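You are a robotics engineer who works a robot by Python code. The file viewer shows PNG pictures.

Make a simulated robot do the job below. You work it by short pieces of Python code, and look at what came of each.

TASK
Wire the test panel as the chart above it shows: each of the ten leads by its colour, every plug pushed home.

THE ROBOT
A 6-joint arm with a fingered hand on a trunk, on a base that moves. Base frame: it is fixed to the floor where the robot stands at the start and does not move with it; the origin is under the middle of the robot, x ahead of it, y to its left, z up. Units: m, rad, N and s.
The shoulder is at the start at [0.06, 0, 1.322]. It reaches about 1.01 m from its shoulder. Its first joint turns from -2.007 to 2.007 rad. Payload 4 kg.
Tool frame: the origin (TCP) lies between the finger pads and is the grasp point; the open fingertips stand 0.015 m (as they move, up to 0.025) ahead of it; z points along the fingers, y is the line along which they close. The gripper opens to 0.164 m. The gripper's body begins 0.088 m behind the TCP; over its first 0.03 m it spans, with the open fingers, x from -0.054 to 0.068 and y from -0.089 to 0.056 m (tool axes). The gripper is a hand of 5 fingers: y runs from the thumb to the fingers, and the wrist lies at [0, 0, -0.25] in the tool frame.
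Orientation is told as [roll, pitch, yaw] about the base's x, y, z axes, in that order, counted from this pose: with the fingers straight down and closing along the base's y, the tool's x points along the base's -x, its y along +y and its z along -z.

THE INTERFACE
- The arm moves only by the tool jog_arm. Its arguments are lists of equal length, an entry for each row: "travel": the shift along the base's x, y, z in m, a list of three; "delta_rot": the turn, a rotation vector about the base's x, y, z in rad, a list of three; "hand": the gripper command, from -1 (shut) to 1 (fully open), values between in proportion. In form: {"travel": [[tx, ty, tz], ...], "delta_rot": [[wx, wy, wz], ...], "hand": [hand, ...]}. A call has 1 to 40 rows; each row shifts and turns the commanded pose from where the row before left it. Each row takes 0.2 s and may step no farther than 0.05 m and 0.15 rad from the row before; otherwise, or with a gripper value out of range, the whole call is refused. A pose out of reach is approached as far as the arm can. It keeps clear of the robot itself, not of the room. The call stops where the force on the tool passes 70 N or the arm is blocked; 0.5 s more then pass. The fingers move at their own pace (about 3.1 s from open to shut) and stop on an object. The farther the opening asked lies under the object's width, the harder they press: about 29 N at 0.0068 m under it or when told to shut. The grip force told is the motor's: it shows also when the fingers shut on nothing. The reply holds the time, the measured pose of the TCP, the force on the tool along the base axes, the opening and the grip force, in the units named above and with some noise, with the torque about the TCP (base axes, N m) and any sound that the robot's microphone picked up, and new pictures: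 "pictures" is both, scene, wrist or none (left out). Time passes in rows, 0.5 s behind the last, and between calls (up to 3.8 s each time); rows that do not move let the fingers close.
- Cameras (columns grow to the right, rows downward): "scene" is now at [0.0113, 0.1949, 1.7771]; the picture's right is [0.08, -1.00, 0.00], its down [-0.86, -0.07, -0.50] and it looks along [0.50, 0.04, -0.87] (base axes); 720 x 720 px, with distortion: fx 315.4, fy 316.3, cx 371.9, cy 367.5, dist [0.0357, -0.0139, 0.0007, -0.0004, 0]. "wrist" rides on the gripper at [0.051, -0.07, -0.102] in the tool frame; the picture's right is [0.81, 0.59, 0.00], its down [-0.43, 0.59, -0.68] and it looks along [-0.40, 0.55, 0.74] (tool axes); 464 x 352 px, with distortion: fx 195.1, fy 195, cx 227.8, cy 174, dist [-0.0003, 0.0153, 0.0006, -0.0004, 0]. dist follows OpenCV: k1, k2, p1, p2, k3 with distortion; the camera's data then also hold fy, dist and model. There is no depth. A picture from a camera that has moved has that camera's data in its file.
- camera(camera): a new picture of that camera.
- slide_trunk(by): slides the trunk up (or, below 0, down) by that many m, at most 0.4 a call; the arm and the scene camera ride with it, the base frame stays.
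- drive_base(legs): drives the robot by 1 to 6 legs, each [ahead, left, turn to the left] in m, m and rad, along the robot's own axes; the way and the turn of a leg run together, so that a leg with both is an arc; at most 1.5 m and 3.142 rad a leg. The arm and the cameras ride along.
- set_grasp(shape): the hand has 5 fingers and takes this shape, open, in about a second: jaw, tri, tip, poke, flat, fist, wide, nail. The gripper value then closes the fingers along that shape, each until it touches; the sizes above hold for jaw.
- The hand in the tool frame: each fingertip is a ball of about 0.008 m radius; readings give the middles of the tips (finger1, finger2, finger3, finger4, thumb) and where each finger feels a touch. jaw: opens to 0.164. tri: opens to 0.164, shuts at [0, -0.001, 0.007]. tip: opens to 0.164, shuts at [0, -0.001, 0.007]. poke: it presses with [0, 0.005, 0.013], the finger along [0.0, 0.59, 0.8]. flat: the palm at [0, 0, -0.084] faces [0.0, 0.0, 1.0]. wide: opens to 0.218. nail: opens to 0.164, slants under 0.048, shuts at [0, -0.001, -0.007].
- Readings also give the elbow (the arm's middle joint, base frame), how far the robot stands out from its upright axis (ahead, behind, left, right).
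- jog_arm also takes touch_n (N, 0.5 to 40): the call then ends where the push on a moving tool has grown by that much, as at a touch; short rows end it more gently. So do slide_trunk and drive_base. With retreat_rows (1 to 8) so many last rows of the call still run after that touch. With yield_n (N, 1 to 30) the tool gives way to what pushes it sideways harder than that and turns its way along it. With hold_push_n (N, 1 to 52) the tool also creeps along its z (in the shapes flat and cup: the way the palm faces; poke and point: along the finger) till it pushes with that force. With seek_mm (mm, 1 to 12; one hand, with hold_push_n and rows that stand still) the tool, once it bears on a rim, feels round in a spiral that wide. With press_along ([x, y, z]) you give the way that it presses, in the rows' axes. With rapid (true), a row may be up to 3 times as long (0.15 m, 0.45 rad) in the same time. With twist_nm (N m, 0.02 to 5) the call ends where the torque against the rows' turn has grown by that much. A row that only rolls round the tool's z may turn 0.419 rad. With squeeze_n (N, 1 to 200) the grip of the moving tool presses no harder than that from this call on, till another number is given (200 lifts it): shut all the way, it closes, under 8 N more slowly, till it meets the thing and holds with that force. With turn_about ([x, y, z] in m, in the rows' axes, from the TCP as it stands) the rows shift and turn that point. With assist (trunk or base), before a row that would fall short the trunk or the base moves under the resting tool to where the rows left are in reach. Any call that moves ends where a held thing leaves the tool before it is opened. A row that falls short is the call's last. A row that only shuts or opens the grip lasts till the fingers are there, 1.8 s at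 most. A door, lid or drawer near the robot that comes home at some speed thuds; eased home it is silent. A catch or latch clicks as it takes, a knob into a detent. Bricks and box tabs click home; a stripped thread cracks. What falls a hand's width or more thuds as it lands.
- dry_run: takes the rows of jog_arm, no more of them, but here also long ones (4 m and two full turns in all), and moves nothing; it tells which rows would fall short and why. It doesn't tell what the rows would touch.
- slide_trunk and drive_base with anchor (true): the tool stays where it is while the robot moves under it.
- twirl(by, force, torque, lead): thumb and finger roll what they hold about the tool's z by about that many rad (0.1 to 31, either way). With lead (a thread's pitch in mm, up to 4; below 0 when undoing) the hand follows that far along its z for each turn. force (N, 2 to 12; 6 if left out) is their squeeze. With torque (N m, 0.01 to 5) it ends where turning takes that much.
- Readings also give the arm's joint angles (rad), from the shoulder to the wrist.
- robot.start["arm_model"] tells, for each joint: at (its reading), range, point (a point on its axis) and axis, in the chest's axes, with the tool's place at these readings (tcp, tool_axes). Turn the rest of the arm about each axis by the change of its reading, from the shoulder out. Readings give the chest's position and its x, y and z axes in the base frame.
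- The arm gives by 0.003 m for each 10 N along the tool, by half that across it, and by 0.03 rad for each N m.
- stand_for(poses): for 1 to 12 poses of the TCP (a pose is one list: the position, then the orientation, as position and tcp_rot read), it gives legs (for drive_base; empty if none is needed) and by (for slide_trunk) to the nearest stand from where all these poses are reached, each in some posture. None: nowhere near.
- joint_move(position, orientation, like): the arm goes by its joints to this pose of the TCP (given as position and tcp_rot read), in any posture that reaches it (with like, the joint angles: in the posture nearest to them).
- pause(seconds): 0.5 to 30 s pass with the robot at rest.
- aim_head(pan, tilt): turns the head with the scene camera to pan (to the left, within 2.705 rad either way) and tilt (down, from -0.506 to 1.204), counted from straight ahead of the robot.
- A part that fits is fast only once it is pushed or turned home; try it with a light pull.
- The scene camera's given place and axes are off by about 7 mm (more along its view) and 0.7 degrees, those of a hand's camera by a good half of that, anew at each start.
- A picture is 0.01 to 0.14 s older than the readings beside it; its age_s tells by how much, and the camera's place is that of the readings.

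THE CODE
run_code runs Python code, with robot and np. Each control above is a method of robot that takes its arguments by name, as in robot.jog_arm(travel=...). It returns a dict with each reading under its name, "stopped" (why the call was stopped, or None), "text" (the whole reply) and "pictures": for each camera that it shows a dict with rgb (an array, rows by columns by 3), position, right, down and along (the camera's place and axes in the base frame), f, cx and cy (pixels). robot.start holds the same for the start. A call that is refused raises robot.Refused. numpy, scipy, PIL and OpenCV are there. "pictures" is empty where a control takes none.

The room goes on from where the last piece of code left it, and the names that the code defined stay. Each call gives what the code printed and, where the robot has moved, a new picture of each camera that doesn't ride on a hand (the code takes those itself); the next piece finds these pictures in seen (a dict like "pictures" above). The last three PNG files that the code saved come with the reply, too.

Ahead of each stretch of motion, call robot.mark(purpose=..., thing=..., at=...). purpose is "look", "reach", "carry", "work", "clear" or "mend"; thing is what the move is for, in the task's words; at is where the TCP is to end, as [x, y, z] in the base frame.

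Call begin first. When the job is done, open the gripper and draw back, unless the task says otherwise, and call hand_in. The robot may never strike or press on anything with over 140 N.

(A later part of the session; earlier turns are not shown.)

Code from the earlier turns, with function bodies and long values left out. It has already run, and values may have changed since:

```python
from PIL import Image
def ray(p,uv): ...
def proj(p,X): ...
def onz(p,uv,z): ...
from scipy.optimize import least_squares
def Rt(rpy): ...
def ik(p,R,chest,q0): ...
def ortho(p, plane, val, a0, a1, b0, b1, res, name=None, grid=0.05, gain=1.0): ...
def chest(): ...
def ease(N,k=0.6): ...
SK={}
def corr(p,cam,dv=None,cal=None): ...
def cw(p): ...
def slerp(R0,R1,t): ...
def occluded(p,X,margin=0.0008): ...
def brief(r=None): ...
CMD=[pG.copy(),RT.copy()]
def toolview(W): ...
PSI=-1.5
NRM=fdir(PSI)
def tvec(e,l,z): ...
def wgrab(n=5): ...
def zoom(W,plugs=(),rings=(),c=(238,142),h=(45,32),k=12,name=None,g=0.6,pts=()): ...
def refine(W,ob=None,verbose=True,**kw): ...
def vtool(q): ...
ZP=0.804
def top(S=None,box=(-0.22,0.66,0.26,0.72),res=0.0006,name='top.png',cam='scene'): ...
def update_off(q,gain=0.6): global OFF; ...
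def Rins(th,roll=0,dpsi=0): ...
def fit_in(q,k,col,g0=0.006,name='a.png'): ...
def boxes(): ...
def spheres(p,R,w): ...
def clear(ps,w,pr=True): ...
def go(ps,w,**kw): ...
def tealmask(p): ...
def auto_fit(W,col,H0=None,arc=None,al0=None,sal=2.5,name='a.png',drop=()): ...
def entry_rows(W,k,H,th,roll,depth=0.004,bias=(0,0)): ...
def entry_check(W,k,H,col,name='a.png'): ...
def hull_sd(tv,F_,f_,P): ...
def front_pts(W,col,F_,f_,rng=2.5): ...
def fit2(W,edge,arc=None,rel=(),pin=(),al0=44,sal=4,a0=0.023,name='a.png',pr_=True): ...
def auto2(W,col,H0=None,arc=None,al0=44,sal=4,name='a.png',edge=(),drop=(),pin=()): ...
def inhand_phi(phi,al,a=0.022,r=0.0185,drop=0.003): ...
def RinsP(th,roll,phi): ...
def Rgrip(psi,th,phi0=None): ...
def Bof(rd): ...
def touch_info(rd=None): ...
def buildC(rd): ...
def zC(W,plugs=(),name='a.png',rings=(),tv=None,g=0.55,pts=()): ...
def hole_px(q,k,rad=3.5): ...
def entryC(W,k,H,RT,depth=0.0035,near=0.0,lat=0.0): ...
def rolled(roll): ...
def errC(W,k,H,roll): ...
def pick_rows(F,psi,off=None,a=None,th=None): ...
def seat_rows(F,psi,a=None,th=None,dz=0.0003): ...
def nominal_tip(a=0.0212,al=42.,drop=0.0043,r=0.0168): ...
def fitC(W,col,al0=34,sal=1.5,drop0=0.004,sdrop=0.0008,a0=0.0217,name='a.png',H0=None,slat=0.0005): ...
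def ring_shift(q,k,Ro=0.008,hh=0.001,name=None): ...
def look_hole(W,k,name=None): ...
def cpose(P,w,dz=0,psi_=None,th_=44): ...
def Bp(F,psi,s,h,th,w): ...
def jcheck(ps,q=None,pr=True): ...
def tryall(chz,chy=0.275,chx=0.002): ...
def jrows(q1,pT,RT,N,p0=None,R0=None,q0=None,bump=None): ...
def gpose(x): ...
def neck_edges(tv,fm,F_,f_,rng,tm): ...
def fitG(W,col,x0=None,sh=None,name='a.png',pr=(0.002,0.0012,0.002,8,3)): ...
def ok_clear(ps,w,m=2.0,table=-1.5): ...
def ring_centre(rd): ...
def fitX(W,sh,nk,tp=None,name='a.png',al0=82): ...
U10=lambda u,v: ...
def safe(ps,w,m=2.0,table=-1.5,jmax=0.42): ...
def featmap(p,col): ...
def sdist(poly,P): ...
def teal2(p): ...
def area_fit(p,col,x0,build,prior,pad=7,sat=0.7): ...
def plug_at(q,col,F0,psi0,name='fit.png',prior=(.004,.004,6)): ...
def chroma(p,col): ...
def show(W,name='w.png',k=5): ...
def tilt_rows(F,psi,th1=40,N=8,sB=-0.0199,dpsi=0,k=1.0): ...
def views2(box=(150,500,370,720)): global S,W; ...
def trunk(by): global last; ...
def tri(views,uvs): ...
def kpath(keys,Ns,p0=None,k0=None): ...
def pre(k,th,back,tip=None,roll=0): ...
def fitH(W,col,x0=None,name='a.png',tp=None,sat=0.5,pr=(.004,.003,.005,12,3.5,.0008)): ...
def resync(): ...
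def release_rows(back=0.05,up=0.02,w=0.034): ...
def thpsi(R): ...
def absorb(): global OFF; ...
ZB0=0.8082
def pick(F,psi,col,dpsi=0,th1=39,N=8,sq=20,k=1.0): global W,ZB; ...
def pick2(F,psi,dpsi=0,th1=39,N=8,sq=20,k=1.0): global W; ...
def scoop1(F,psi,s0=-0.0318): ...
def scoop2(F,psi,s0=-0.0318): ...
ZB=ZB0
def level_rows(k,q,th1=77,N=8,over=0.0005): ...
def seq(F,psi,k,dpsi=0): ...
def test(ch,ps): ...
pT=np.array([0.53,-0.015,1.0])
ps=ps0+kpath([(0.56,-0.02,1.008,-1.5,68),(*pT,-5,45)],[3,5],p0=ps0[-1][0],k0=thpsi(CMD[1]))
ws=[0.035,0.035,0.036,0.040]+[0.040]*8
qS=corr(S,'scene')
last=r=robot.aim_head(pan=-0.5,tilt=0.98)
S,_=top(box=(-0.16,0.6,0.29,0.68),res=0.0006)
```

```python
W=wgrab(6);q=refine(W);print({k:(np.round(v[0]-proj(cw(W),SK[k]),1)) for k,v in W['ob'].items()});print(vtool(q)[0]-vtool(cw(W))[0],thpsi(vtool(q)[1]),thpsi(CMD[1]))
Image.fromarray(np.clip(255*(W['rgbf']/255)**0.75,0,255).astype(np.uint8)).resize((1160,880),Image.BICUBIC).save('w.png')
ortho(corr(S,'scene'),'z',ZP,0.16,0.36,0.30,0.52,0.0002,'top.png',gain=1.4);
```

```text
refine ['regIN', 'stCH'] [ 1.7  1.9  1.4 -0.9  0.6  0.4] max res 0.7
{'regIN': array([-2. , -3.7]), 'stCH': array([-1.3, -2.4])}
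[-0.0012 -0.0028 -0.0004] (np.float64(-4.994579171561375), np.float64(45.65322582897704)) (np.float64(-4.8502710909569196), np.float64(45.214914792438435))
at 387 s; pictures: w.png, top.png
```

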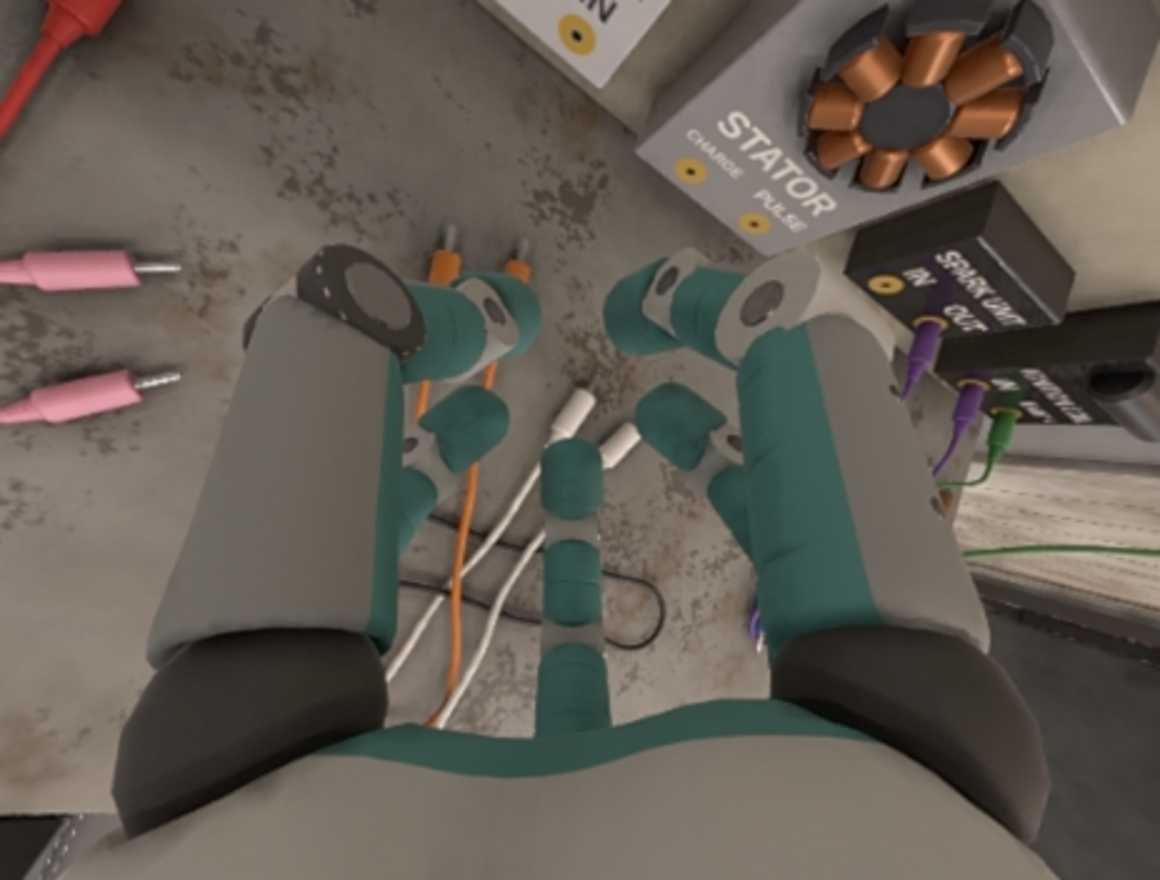

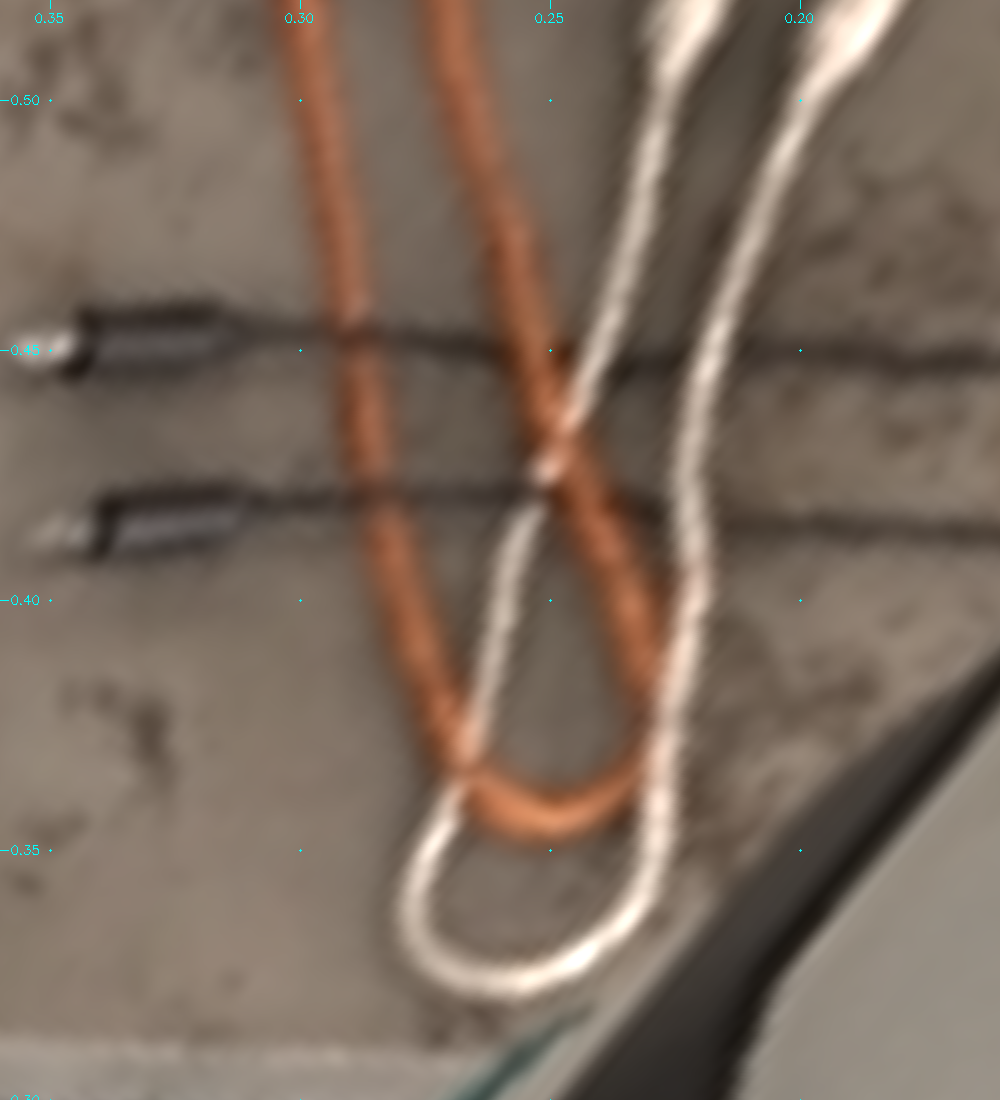

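```python
def register(W,S=None,apply=True):
    """shift of the whole bench in the frame of the readings, after a drive"""
    global SK
    qs=[(cw(W),0.35)]+([(corr(S,'scene'),0.5)] if S is not None else []);obs=[]
    for q_,sg in qs:
        for k in SK:
            if k in DONE: continue
            uv=proj(q_,SK[k]);H_,W_=q_['rgb'].shape[:2]
            if not(8<uv[0]<W_-8 and 8<uv[1]<H_-8): continue
            if q_['f']<300 and occluded(q_,SK[k][None])[0]: continue
            try: o=ring_shift(q_,k)
            except Exception as e: o=None
            if o is not None and o[1].max()<0.45: obs.append((q_,k,uv+o[0],max(sg,o[1].max())))
    def f(z): return np.r_[z/[10,10,1.2],np.concatenate([(proj(q_,SK[k]+z*1e-3)-uv)/sg for q_,k,uv,sg in obs])]
    o=least_squares(f,np.zeros(3),loss='soft_l1');print([(k,int(q_['f'])) for q_,k,_,_ in obs],o.x.round(1),o.fun[3:].round(1))
    if apply:
        for k in SK: SK[k]=SK[k]+o.x*1e-3*[1,1,0]
    return o.x
DONE={'spOUT','coilIN','coilE','lampE'}
register(W,S,apply=False)
F,psi=plug_at(corr(S,'scene'),'orange',np.array([0.588,0.275]),3,name=None)
ps=[Bp(F,psi,-0.032,0.022,5,0.032)]+scoop1(F,psi)+scoop2(F,psi)[0];clear(ps,0.032);clear(tilt_rows(F,psi)[0],0.02);
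```

```text
[('regIN', 195), ('stCH', 195), ('stPU', 195), ('keyIN', 315), ('keyOUT', 315), ('batP', 315)] [1.2 3.1 0.4] [ 0.2  0.5  0.1 -0.1  0.1  0.3 -1.7 -0.  -1.9  0.  -4.8  0. ]
plug orange [0.583  0.2765 0.804 ] 6.6 sd [0.0007 0.0006 1.8261] (0.09, np.float64(0.74))
clearance mm {'regE': (np.float64(10.1), 8), 'table': (np.float64(2.5), 8)} of 11
clearance mm {'table': (np.float64(1.1), 7)} of 8
at 387 s; pictures: none, as the robot has not moved
```

```python
SHIFT=np.zeros(3);_boxes=boxes
def boxes():
    B=_boxes()
    for n in('barrel','dome','statorcoil','keybarrel','panel'): B[n]=(B[n][0]+SHIFT,B[n][1]+SHIFT)
    return B
SHIFT+=register(W,S)*1e-3*[1,1,0]
def look_plug(col,F,psi,n=6):
    global W,q
    W=wgrab(n);q=cw(W);update_off(q,1.0);absorb();CMD[1]=slerp(CMD[1],vtool(q)[1],0.5)
    return plug_at(q,col,F,psi)
ph,Rh=Bp(F,psi,-0.032,0.022,5,0.032)
ps=kpath([(*(ph+[-0.022,0,0.03]),psi-3,18),(*ph,psi,5)],[6,5],k0=thpsi(CMD[1]))
if safe(ps,0.035):
    robot.mark(purpose='reach',thing='orange plug',at=ph.tolist())
    r=go(ps,[0.04]*5+[0.032]*6);brief();F,psi=look_plug('orange',F,psi)
```

```text
[('regIN', 195), ('stCH', 195), ('stPU', 195), ('keyIN', 315), ('keyOUT', 315), ('batP', 315)] [1.2 3.1 0.4] [ 0.2  0.5  0.1 -0.1  0.1  0.3 -1.7 -0.  -1.9  0.  -4.8  0. ]
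clearance mm {} of 11
rows 11 max joint step 0.19 ik err 0.0000 q end [0.51 0.54 1.53 0.06 1.   1.23] j5 min 0.50 j6 0.37 1.23
   cmd-meas mm [ 1.5 -0.3  0.3] rot mrad [-4.  8.  6.]
{'time_s': 389.3, 'position': [0.5681, 0.2752, 0.8385], 'contact_force': [0.5, 0.2, 0.0], 'ft_torque': [0.01, -0.04, 0.0], 'width': 0.0317, 'grasp_force': 0.0, 'stopped': None} {}
 r [24.3 24.1 23.2 24.4 23.8] z [6.5 6.8 6.8 6.5 5.8]
vis-cmd [ 0.7  2.  -0.4] OFF [ 0.7  2.  -0.4]
plug orange [0.5843 0.2792 0.804 ] 7.0 sd [0.0001 0.0001 0.3494] (0.16, np.float64(0.84))
at 389 s; pictures: scene, fit.png
```

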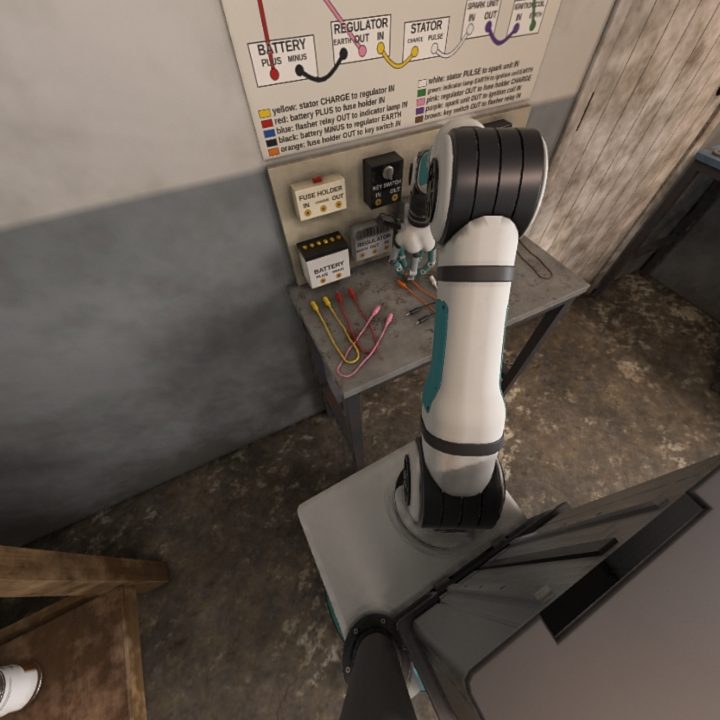

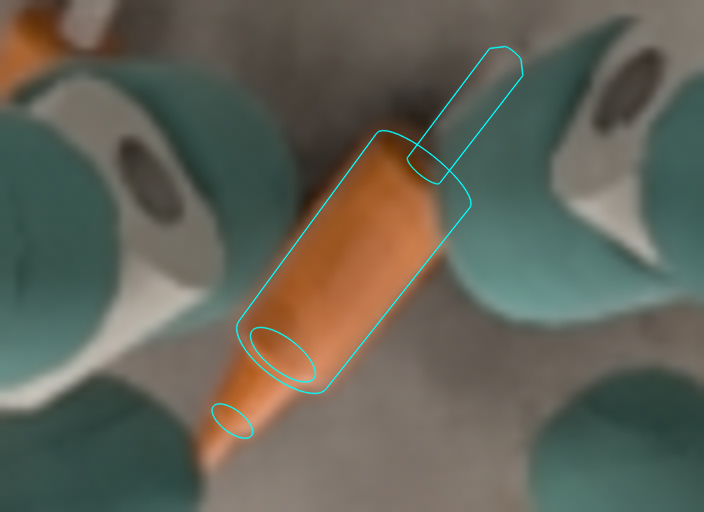

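```python
print(pick(F,psi,'orange',N=8,sq=13),ZB)
```

```text
cmd-meas mm [-0.4  1.1 -2. ] rot mrad [ 4. 10.  1.]
[0.5714, 0.2765, 0.8187] [0.5, 0.8, 3.4] 4.01
T [-18.9 -13.4   6.8] [-20.   14.    6.5] r [23.1 24.1 23.2 24.4 23.8] g 0.1 | o1 [-1.4  0.6  8.9]
   cmd-meas mm [-0.2  0.4 -0.1] rot mrad [ 0.  1. -0.]
[0.5779, 0.278, 0.8182] [-0.1, 0.3, -0.2] 0.0298
T [-13.8 -11.8   3.9] [-14.3  11.4   5. ] r [17.5 15.8 18.2 18.3 18.5] g 4.3 | o1 [-4.4 -0.3  6. ] | o3 [2.8 7.3 1.2] | o4 [ 3.2 -5.1  1.7]
clearance mm {'table': (np.float64(1.0), 7)} of 8
rows 8 max joint step 0.18 ik err 0.0000 q end [0.67 0.39 1.96 1.08 0.53 0.2 ] j5 min 0.53 j6 0.2 1.14
   cmd-meas mm [ 0.5  3.9 -0.6] rot mrad [5. 1. 4.]
[0.5708, 0.2738, 0.8242] [0.1, 0.5, 0.4] 0.0269
T [-11.2  -9.6   4.5] [-11.4  10.6   4.6] r [18.  11.6 14.8 15.6 14.6] g 6.4 | o1 [-2.3  1.7  8.2] | o2 [-4.3  3.8  3.1] | o3 [1.8 4.5 0.2] | o4 [ 3.  -4.2 -0.2]
   cmd-meas mm [0.9 4.4 0.1] rot mrad [ 3. -0.  3.]
[0.5704, 0.2733, 0.8238] [0.1, -0.5, 0.6] 0.0249
T [-9.4 -8.5  3.2] [-11.   10.7   3.5] r [18.   9.2 12.7 15.4 12.9] g 13.0 | o1 [-3.2  0.9  8.3] | o2 [-0.1  3.   6.5] | o3 [1.4 3.6 1.1] | o4 [ 3.1 -4.   1.2] | o5 [-2.7 -5.4  3.1]
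True 0.8079000000000001
at 396 s; pictures: scene, w.png
```

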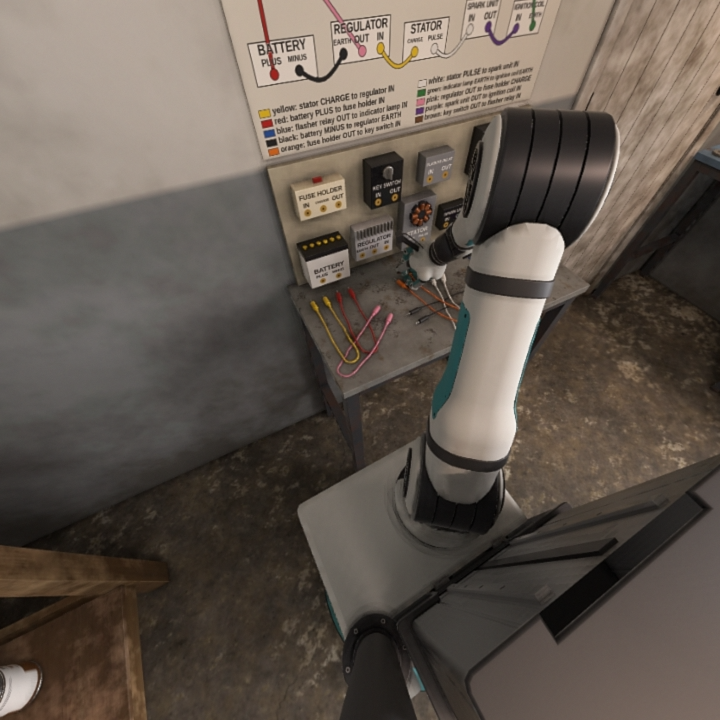

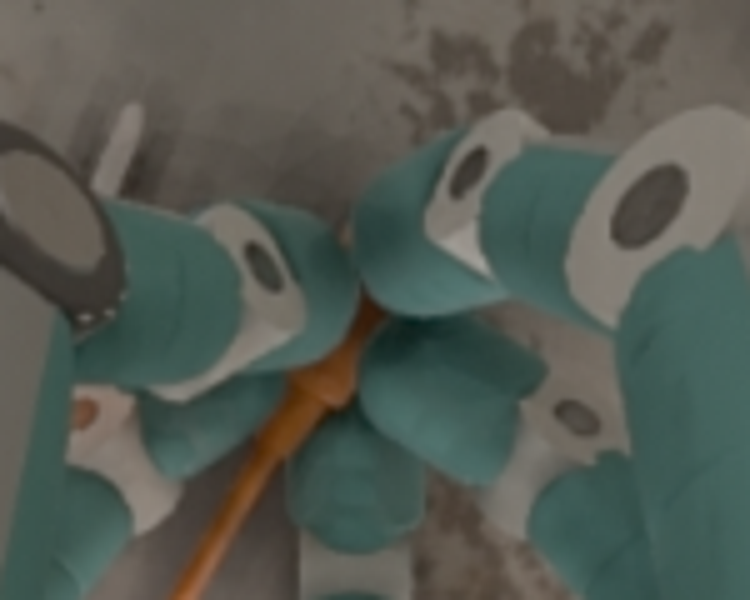

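```python
ZB=ZB0
G=fitH(W,'orange',[-0.006,0.001,0.001,38,0]);G2=fitG(W,'orange',name=None)
tip=tvec(0.025,0.0007,0.0245)
Bx=boxes()['regE'];print(Bx)
E=np.array([Bx[0][0],0.297,Bx[0][2]])
def tp(P,th,tip=tip): R=Rins(th,0);return P-R@tip,R
for th_ in(48,52,56):
    p,R=tp(E+[0.005,0,-0.005],th_);H=spheres(p,R,0.012);print(th_,p,clear([(p,R)],0.012,pr=False),(H[:,2]-H[:,3]).min())
print(W['ob'] if 'ob' in W else None);q=refine(W);print(vtool(q)[0]-CMD[0])
zoom(q,[],pts=[E,E+[0,-0.013,0],E+[0,0.03,0]],c=(200,50),h=(110,50),k=4,name='w.png');
```

```text
shoulder [-5.4  2.1 -0.1] alpha 41.5 yaw -3.9 D 11.6 tip [23.8 -0.5 25.7] sd [1.1 1.  1.2] a 18.4 [ 0.3 -0.3  0.3 -1.2  0.1] dil -0.12
shoulder [-5.   1.5  2.6] alpha 36.7 yaw -1.1 D 12.2 tip [26.2  0.8 25.9] sd up 1.3 lat 1.5 a_pair 28.7 below 3.7 7 [-0.2 -0.7  0.6 -1.8]
(array([0.66  , 0.2838, 0.8423]), array([0.72  , 0.3977, 0.9343]))
48 [0.6301 0.2972 0.8351] {'regE': (np.float64(2.2), 0), 'table': (np.float64(11.2), 0)} 0.8092277161181172
52 [0.6303 0.2972 0.8327] {'regE': (np.float64(3.7), 0), 'table': (np.float64(7.6), 0)} 0.8055580316550371
56 [0.6307 0.2972 0.8302] {'regE': (np.float64(5.1), 0), 'table': (np.float64(3.8), 0)} 0.8017676854054744
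None
refine ['stCH', 'stPU'] [ 0.1 -1.3 -0.5  0.3  0.1 -0.2] max res 0.5
[-0.    -0.002 -0.001]
at 396 s; pictures: a.png, w.png
```

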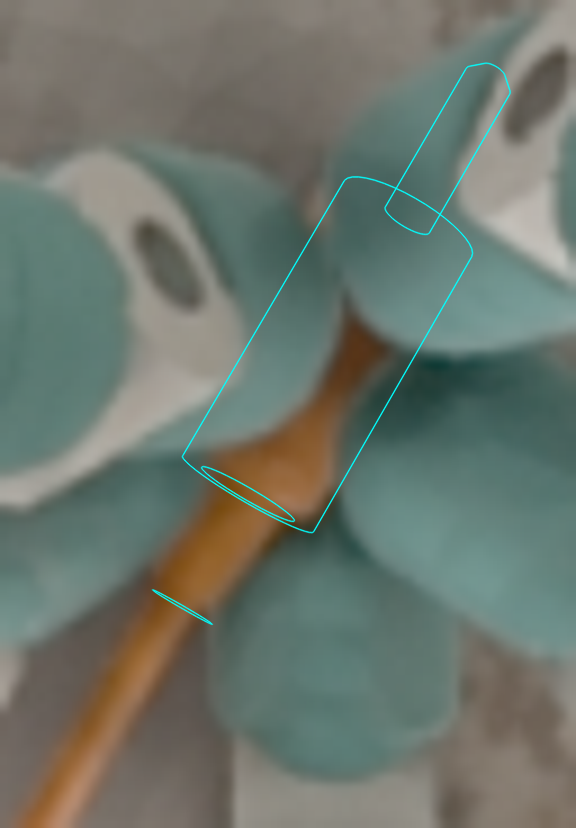

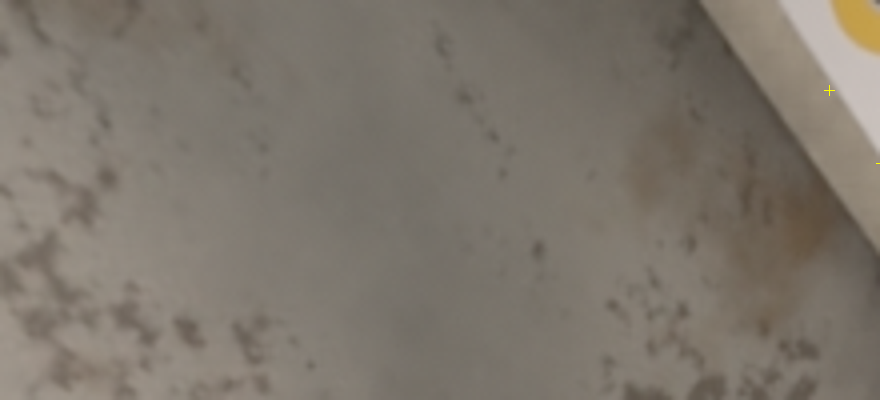

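```python
CMD[0]=CMD[0]+[0,-0.002,-0.001]
p1,R1=tp(E+[0.005,0,-0.0045],50)
ps=kpath([(*(p1+[-0.028,-0.006,-0.002]),1,46),(*p1,PSI,50)],[4,5],k0=thpsi(CMD[1]))
if safe(ps,0.012):
    robot.mark(purpose='work',thing='orange plug',at=p1.tolist())
    r=go(ps,0.0,touch_n=3);brief();touch_info()
    W=wgrab(4);q=refine(W);P,R=vtool(q);print('tip-edge',((P+R@tip-E)*1e3).round(1));zoom(q,[],pts=[E,E+[0,-0.013,0],E+[0,0.03,0]],c=(236,130),h=(70,60),k=6,name='w.png');
```

```text
clearance mm {'regE': (np.float64(3.0), 8), 'table': (np.float64(2.9), 0)} of 9
rows 9 max joint step 0.14 ik err 0.0000 q end [ 0.57  0.42  1.99  1.72  0.41 -0.22] j5 min 0.41 j6 -0.22 0.18
   cmd-meas mm [ 0.7  1.1 -2.3] rot mrad [3. 1. 1.]
{'time_s': 398.8, 'position': [0.6295, 0.2961, 0.8367], 'contact_force': [0.7, -0.8, 1.1], 'ft_torque': [0.0, 0.02, -0.02], 'width': 0.026, 'grasp_force': 11.2, 'stopped': None} {'touch': [[0.0144, -0.0059, 0.013], [0.0055, 0.0039, 0.0076], [-0.0066, 0.0067, 0.0037], [-0.01, -0.0043, 0.0051], [-0.0029, -0.0077, 0.0041]]}
 r [18.   9.2 14.1 15.4 12. ] z [4.7 0.8 3.3 3.5 0.7]
T [-11.   -8.8   3.3] [-11.   10.7   3.5] r [18.   9.2 14.1 15.4 12. ] g 11.2 | o1 [-2.4  0.9  8.3] | o2 [0.6 3.1 6.8] | o3 [2.6 4.5 0.4] | o4 [ 2.8 -3.6  1.6] | o5 [-4.4 -3.1  3.4]
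refine ['regE', 'regOUT'] [-1.4 -0.7 -0.8  0.2 -0.3 -0.1] max res 0.3
tip-edge [ 5.   0.9 -3.7]
at 399 s; pictures: scene, w.png
```

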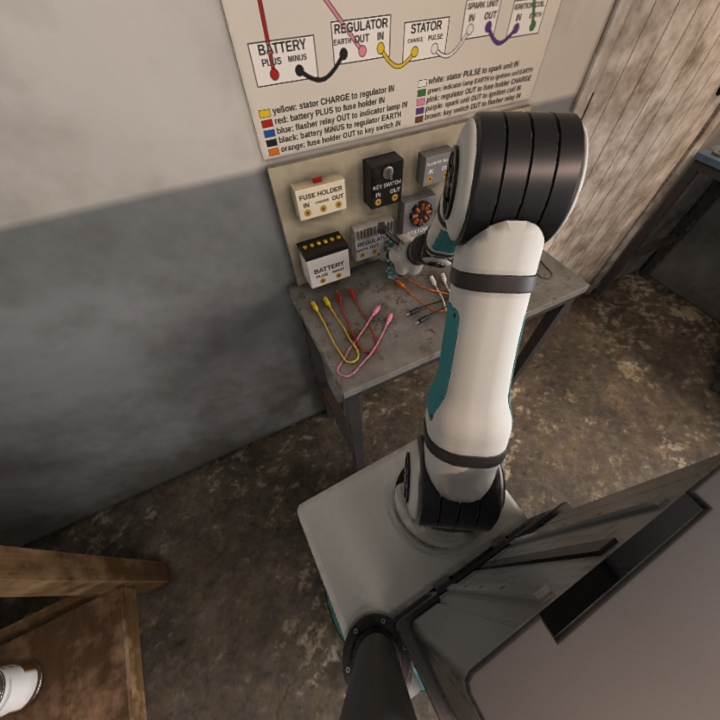

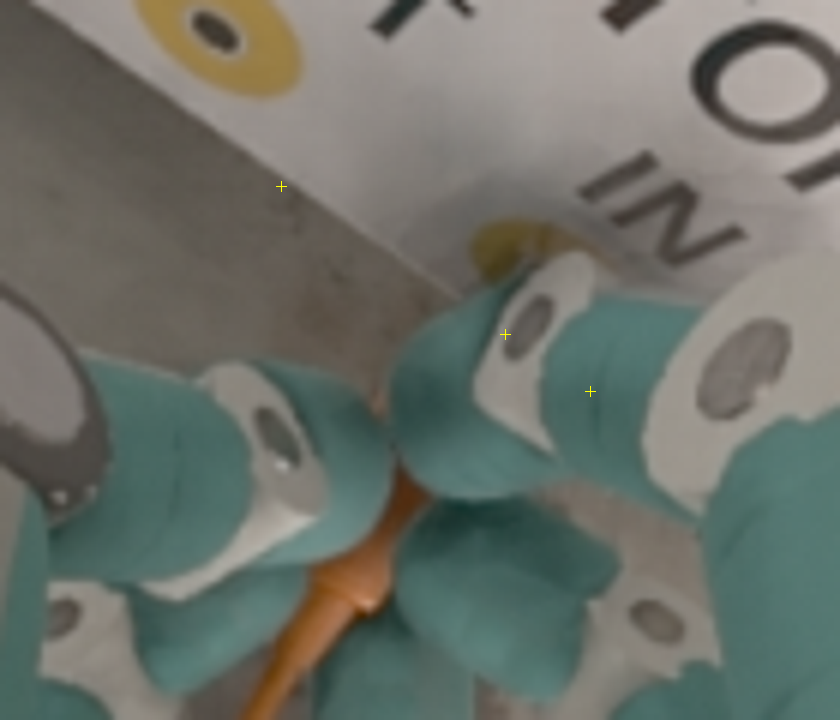

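```python
p0,R0=CMD[0].copy(),CMD[1].copy();R1=Rins(54,0);c=tip
d=np.array([-0.0065,-0.004,0.0115]);p1=p0+R0@c-R1@c+d
ps=[(p0+[-0.005,0,0],R0),(p0+[-0.008,-0.001,0.003],slerp(R0,R1,0.3)),(p1+[-0.0015,0,-0.003],slerp(R0,R1,0.7)),(p1,R1),(p1+0.0015*NRM,R1)]
r=go(ps,0.0);brief()
p0,R0=CMD[0].copy(),CMD[1].copy();R1=Rins(72,0)
ps=[(p0,R0)]*2+[(p0+np.array([0,0,0.0085])*min(1,1.25*t),slerp(R0,R1,t)) for t in ease(7,0.3)]
print(clear(ps,0.01))
r=go(ps,0.0,hold_push_n=4.5,press_along=NRM.tolist(),squeeze_n=12);brief();touch_info();resync()
W=wgrab(5);q=refine(W);G=fitH(W,'orange',[-0.003,0.001,-0.002,62,0],name=None);zoom(toolview(W),[gpose(G['x'])],c=(226,152),h=(36,46),k=10,g=0.5,name='a.png');
```

```text
cmd-meas mm [ 1.1  1.  -0.8] rot mrad [ 5. -2.  3.]
{'time_s': 400.3, 'position': [0.6244, 0.2922, 0.8442], 'contact_force': [-3.5, 0.2, -0.1], 'ft_torque': [0.0, -0.01, 0.02], 'width': 0.0261, 'grasp_force': 13.3, 'stopped': None} {'touch': [[0.0143, -0.0064, 0.0134], [0.0052, 0.0039, 0.0066], [-0.0051, 0.0073, 0.0039], [-0.0112, -0.0041, 0.0048], [-0.0017, -0.0079, 0.0043]]}
 r [16.7  9.2 14.5 15.4 11.1] z [5.  0.8 2.6 3.5 1. ]
clearance mm {'regE': (np.float64(9.9), 0), 'table': (np.float64(13.1), 8)} of 9
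{'regE': (np.float64(9.9), 0), 'table': (np.float64(13.1), 8)}
   cmd-meas mm [0. 0. 0.] rot mrad [7. 4. 2.]
{'time_s': 402.5, 'position': [0.627, 0.292, 0.8545], 'contact_force': [-3.5, 0.1, -1.1], 'ft_torque': [0.02, 0.03, 0.0], 'width': 0.0251, 'grasp_force': 12.0, 'stopped': None} {'touch': [[0.0133, -0.0073, 0.0132], [0.005, 0.0048, 0.0077], [-0.0056, 0.0071, 0.0036], [-0.0096, -0.0035, 0.0053], [-0.0037, -0.0055, 0.0035]]}
 r [16.7  9.2 14.1 16.1 11.1] z [5.  0.8 2.7 3.6 1. ]
T [ -9.2 -10.7   2.7] [-11.6  11.1   3.6] r [16.7  9.2 14.1 16.1 11.1] g 12.0 | o1 [-1.7  1.3  8.2] | o2 [-0.2  2.4  6.9] | o3 [1.6 5.7 0.9] | o4 [ 3.6 -4.8  1.7] | o5 [-4.8 -4.3  2.5]
refine ['regE', 'regOUT'] [-1.   0.   0.2 -0.  -0.2 -0.1] max res 0.7
shoulder [-6.9  1.5  1.1] alpha 41.1 yaw -2.7 D 11.9 tip [22.5 -0.3 26.7] sd [1.3 1.  1.5] a 18.5 [ 0.8  0.   0.8 -1.4 -0.4] dil -0.01
at 403 s; pictures: scene, a.png
```

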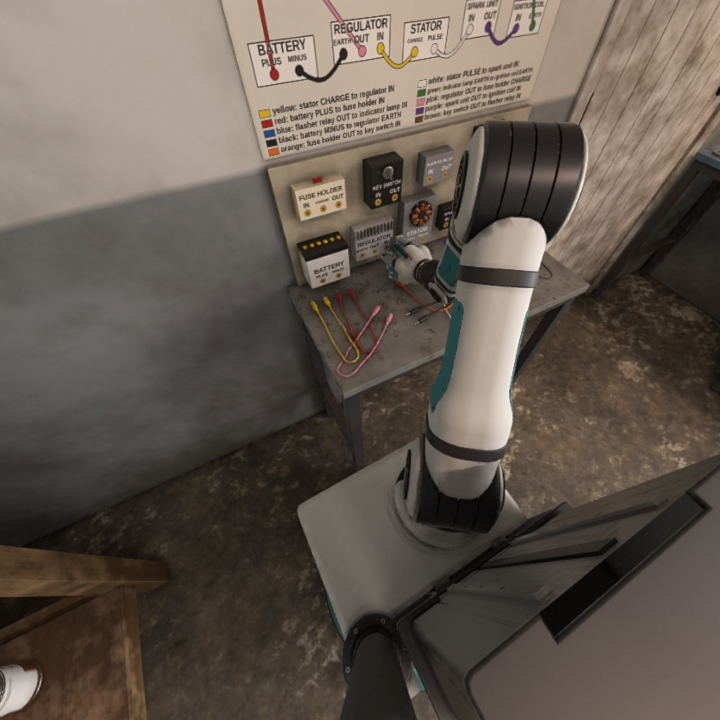

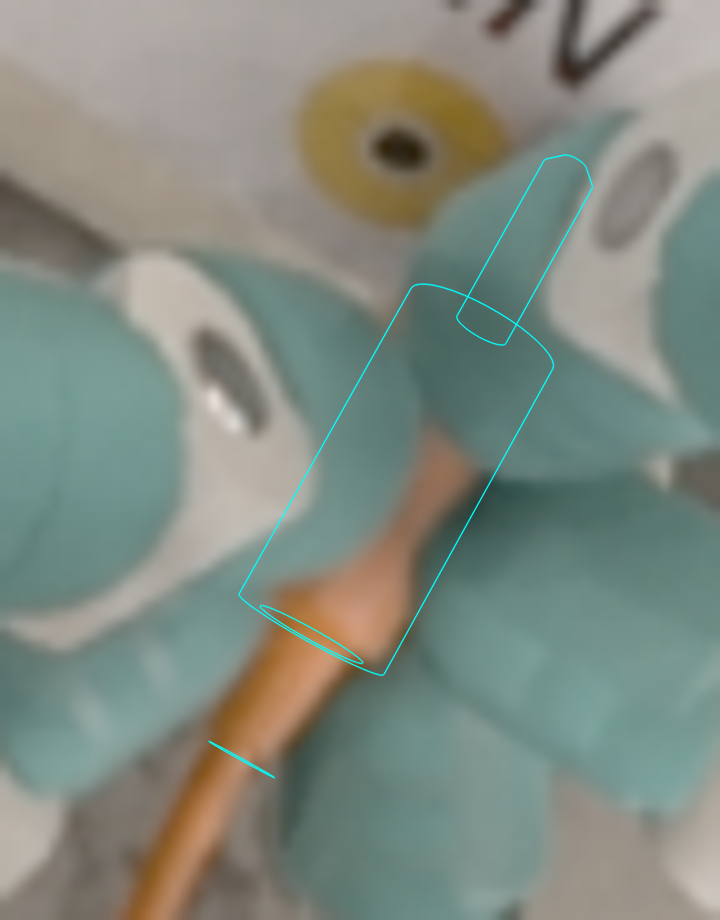

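```python
ps=kpath([(0.595,0.29,0.865,-1,64),(0.50,0.275,0.925,0,48),(0.425,0.27,1.02,0,42),(0.41,0.275,1.15,0,42),(0.425,0.283,1.295,0,45)],[3,5,6,7,10],k0=thpsi(CMD[1]))
J=jcheck(ps,pr=False);print(J[::3].round(2))
if safe(ps[1:],0.012):
    robot.mark(purpose='carry',thing='orange lead',at=ps[-1][0].tolist())
    r=go(ps,0.0);brief();touch_info();views2((170,420,280,530))
```

```text
[[ 0.64  0.46  2.12  2.29  0.81 -0.83  0.    0.04]
 [ 0.7   0.29  2.18  1.95  0.63 -0.53  0.    0.15]
 [ 0.77  0.11  2.19  1.37  0.58 -0.01  0.    0.19]
 [ 0.85 -0.04  2.18  0.98  0.68  0.35  0.    0.1 ]
 [ 0.9  -0.15  2.14  0.81  0.82  0.51  0.    0.04]
 [ 0.94 -0.22  2.07  0.72  0.95  0.62  0.    0.04]
 [ 0.95 -0.26  1.97  0.66  1.06  0.72  0.    0.04]
 [ 0.94 -0.26  1.82  0.63  1.17  0.81  0.    0.05]
 [ 0.93 -0.24  1.66  0.62  1.26  0.9   0.    0.05]
 [ 0.92 -0.2   1.52  0.61  1.33  0.97  0.    0.04]
 [ 0.92 -0.19  1.46  0.61  1.36  1.    0.    0.01]]
clearance mm {} of 30
rows 30 max joint step 0.20 ik err 0.0000 q end [ 0.92 -0.19  1.46  0.61  1.36  1.  ] j5 min 0.57 j6 -0.76 1.0
   cmd-meas mm [ 0.4 -1.4  1.4] rot mrad [-4. -2.  7.]
{'time_s': 409.8, 'position': [0.4246, 0.2844, 1.2936], 'contact_force': [-0.2, 0.6, 0.1], 'ft_torque': [-0.01, 0.01, -0.02], 'width': 0.0256, 'grasp_force': 11.9, 'stopped': None} {'touch': [[0.015, -0.0075, 0.0136], [0.0044, 0.005, 0.0067], [-0.005, 0.0071, 0.0035], [-0.0099, -0.0049, 0.0043], [-0.003, -0.0062, 0.0037]]}
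 r [16.7  9.2 14.1 15.3 11.1] z [5.  0.8 2.7 3.  1. ]
T [ -9.2 -10.7   2.7] [-11.3  10.3   3. ] r [16.7  9.2 14.1 15.3 11.1] g 11.9 | o1 [-0.   0.9  8.6] | o2 [-0.8  2.4  5.9] | o3 [2.2 5.5 0.8] | o4 [ 3.4 -2.6  1.3] | o5 [-3.9 -3.9  2.7]
at 411 s; pictures: scene, s.png, w.png
```

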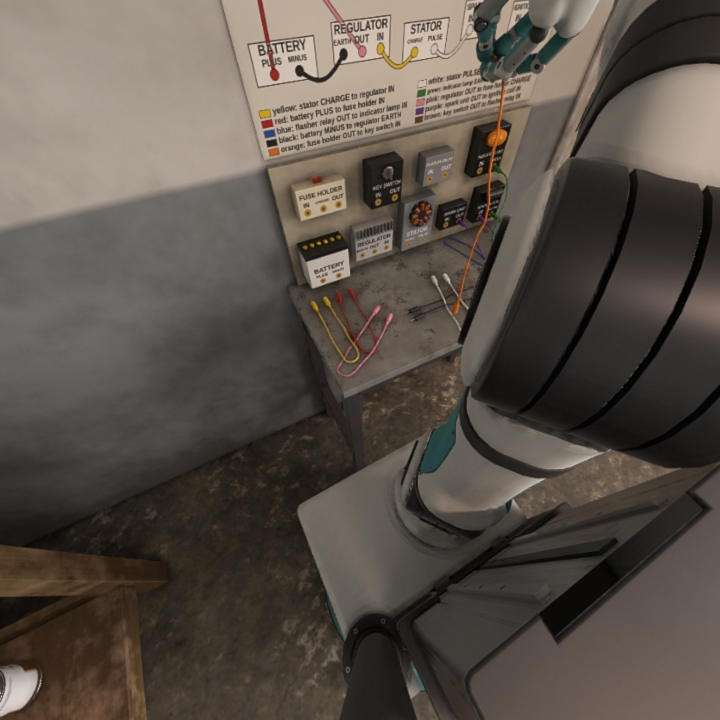

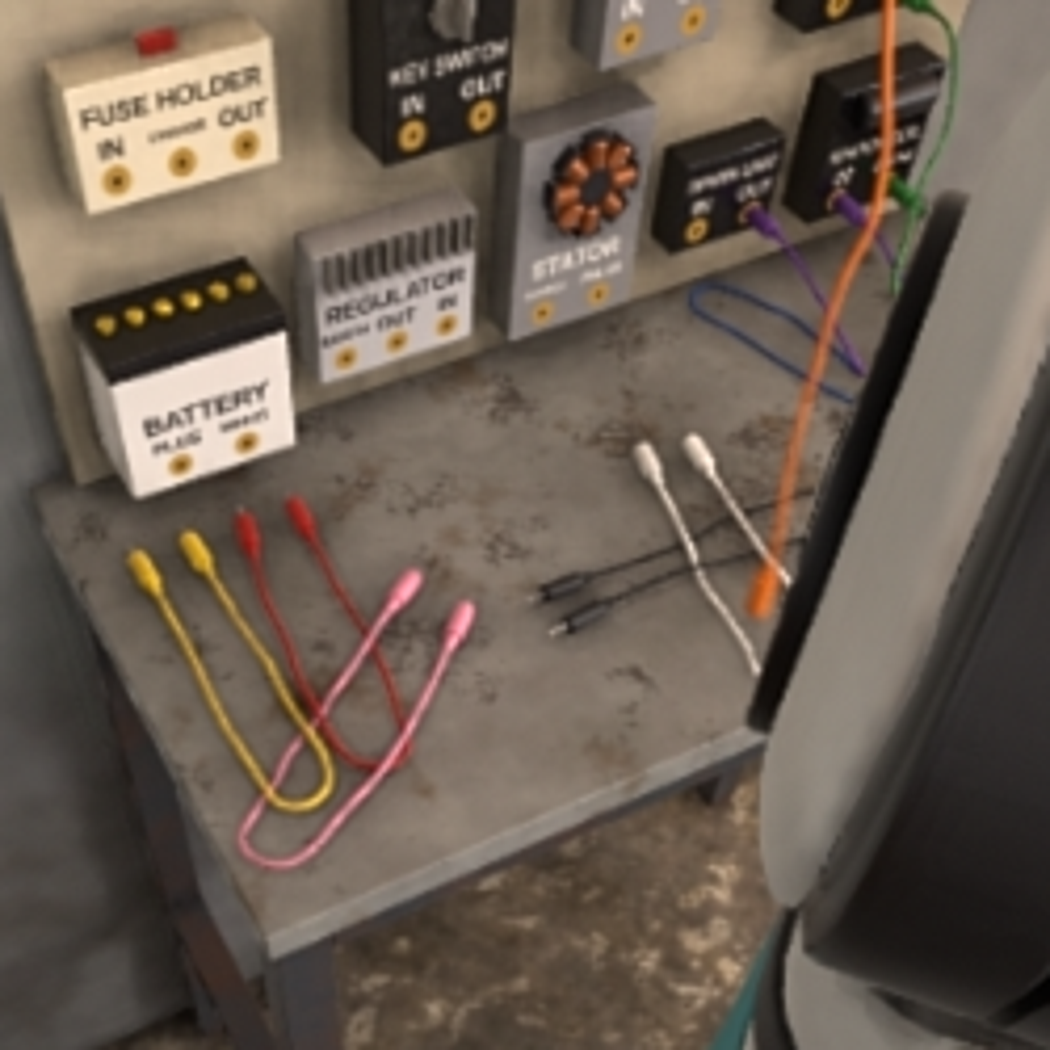

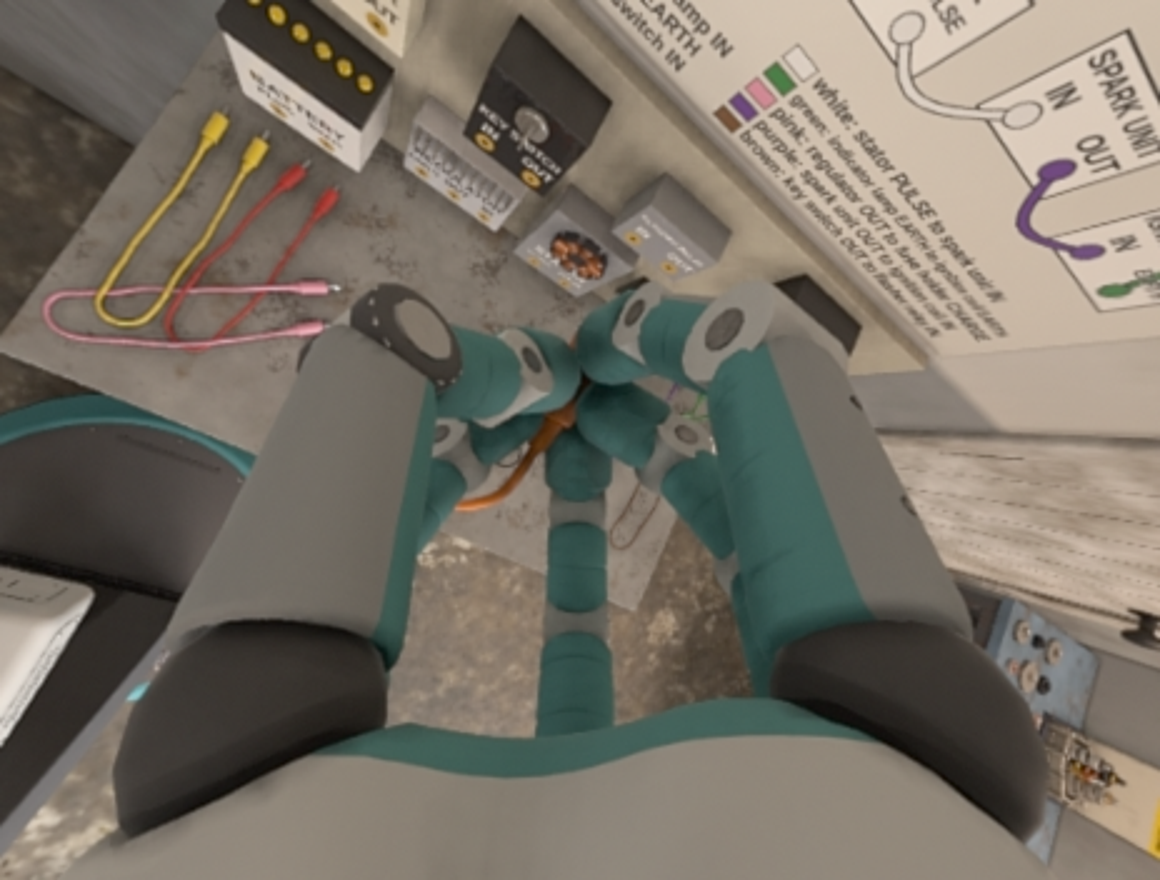

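```python
qS=corr(S,'scene');v=ray(qS,np.array([280+762/4.2,170+594/4.2]));t=(0.283-qS['position'][1])/v[1];Hb=qS['position']+t*v;print(Hb,CMD[0])
off=CMD[0]-Hb;off[1]=0;off[0]=np.clip(off[0],0.035,0.06);zt=CMD[0][2]-(Hb[2]-0.026-0.80);print(off,zt);zt=np.clip(zt,1.235,1.265)
pe,Re=pre('fuseOUT',58,0.014)
o=off[0]
ps=kpath([(0.51,0.29,1.29,0,44),(0.57+o,0.298,zt+0.003,0,42)],[6,7],k0=thpsi(CMD[1]))
ps+=kpath([(0.527+o,0.303,zt-0.047,0,42),(0.48+o,0.315,zt-0.097,0,44),(0.475+o,0.36,zt-0.15,0,47),(0.56,0.415,1.04,-1,53),(*pe,PSI,58)],[5,4,4,5,5],p0=ps[-1][0],k0=(0,42))
if safe(ps,0.012):
    robot.mark(purpose='carry',thing='orange lead',at=pe.tolist())
    r=go(ps,0.0);brief();touch_info()
    W=wgrab(6);look_hole(W,'fuseOUT');G=fitH(W,'orange',[-0.006,0.001,0.001,40,0]);G2=fitG(W,'orange',name=None)
    S,_=top(box=(0.1,0.6,0.29,0.68),res=0.0005)
```

```text
[0.3394 0.283  0.8773] [0.425 0.283 1.295]
[0.06   0.     0.4177] 1.243736598637864
clearance mm {} of 36
rows 36 max joint step 0.16 ik err 0.0000 q end [ 0.32 -0.05  2.17  1.46  0.24  0.27] j5 min 0.24 j6 0.27 1.3
   cmd-meas mm [ 3.4 -2.   2.8] rot mrad [-7. -0.  2.]
{'time_s': 418.9, 'position': [0.6099, 0.438, 1.0044], 'contact_force': [-0.2, 0.6, 0.0], 'ft_torque': [0.0, 0.01, 0.0], 'width': 0.0259, 'grasp_force': 11.9, 'stopped': None} {'touch': [[0.0138, -0.0064, 0.014], [0.0033, 0.0049, 0.007], [-0.0043, 0.0066, 0.0039], [-0.0101, -0.0047, 0.0044], [-0.0025, -0.0067, 0.0034]]}
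 r [18.6  9.2 14.1 15.7 11.1] z [5.5 0.8 2.7 3.2 1. ]
T [ -9.2 -10.7   2.7] [-11.2  11.    3.2] r [18.6  9.2 14.1 15.7 11.1] g 11.9 | o1 [-3.5  1.3  8.5] | o2 [-1.8  2.8  6.2] | o3 [3.  5.7 1.2] | o4 [ 3.1 -3.4  1.2] | o5 [-3.3 -3.6  2.4]
ring [ 3.5 -0.8] [0.12 0.12] 62 hole [ 3.6 -0.7] 41
refine ['fuseIN', 'fuseCH', 'fuseOUT'] [-2.2  0.1  1.1 -0.2 -0.4 -0.1] max res 0.6
shoulder [-6.4  1.5  1.6] alpha 42.4 yaw -1.8 D 12.0 tip [22.3  0.2 27.8] sd [1.4 1.1 1.6] a 18.8 [ 2.4  0.2  0.6 -2.  -0.5] dil -0.37
shoulder [-6.1  0.9  3.9] alpha 33.7 yaw -0.3 D 12.3 tip [26.4  0.7 25.5] sd up 1.2 lat 1.4 a_pair 28.9 below 1.7 7 [ 0.  -0.2 -0.1 -0.6]
at 419 s; pictures: scene, a.png, top.png
```

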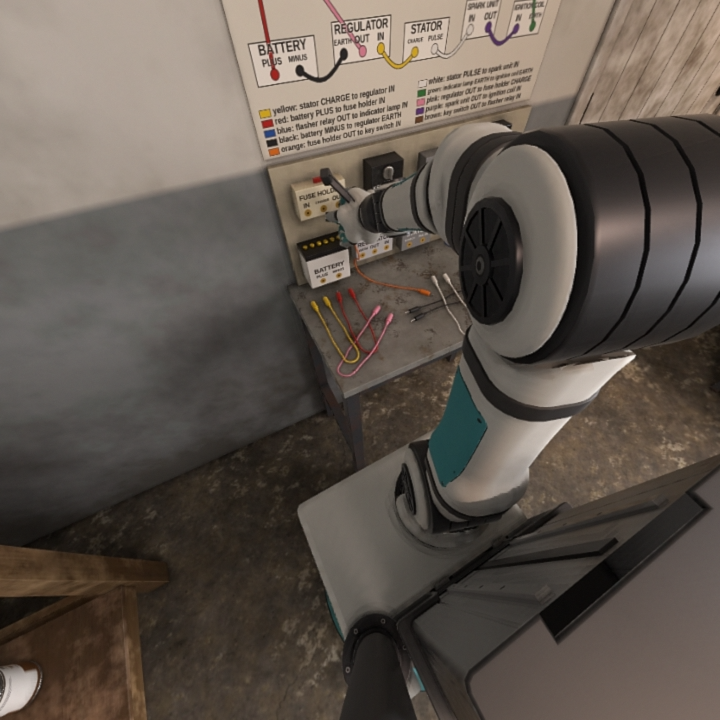

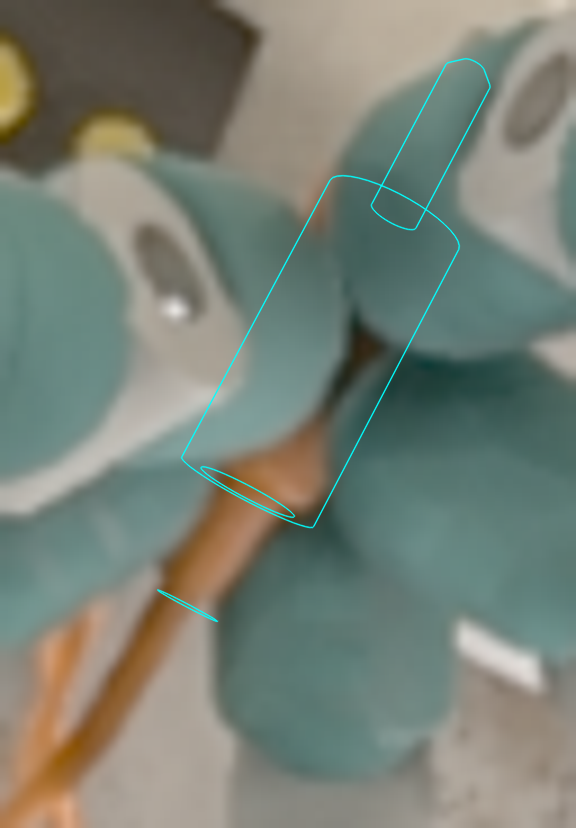

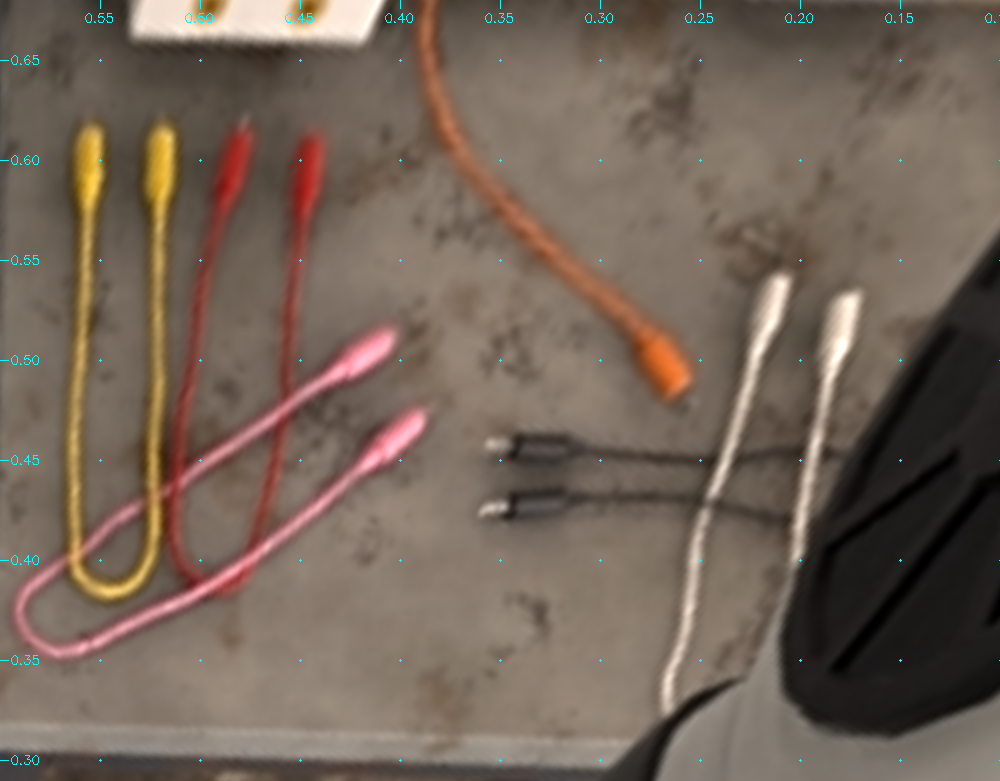

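```python
ps=kpath([(0.585,0.41,1.05,-1,54),(0.55,0.32,1.19,0,46),(0.565,0.283,1.29,0,44),(0.622,0.30,1.305,0,44)],[4,6,6,7],k0=thpsi(CMD[1]))
if safe(ps,0.012):
    robot.mark(purpose='mend',thing='orange lead',at=ps[-1][0].tolist())
    r=go(ps,0.0);brief()
    SS=[robot.camera(camera='scene')['pictures']['scene'] for i in range(4)];WW=[robot.camera(camera='wrist')['pictures']['wrist'] for i in range(2)]
    Image.fromarray(np.hstack([np.array(Image.fromarray(s['rgb'][190:330,370:470]).resize((400,560),Image.BICUBIC)) for s in SS])).save('s.png')
    Image.fromarray(WW[0]['rgb']).resize((928,704),Image.BICUBIC).save('w.png')
```

```text
clearance mm {} of 23
rows 23 max joint step 0.19 ik err 0.0000 q end [0.56 0.26 0.92 0.39 1.3  1.35] j5 min 0.25 j6 0.32 1.35
   cmd-meas mm [ 1.3 -0.7  2.1] rot mrad [-6.  5.  7.]
{'time_s': 424.7, 'position': [0.6207, 0.3007, 1.3029], 'contact_force': [-0.8, -0.1, -0.7], 'ft_torque': [-0.01, 0.01, 0.03], 'width': 0.0256, 'grasp_force': 11.8, 'stopped': None} {'touch': [[0.0151, -0.0075, 0.0143], [0.0026, 0.0054, 0.0058], [-0.0053, 0.0063, 0.0037], [-0.0082, -0.0036, 0.005], [-0.0029, -0.0069, 0.0033]]}
 r [17.4  9.2 14.1 15.7 11.1] z [4.2 0.8 2.7 3.2 1. ]
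at 425 s; pictures: scene, s.png, w.png
```

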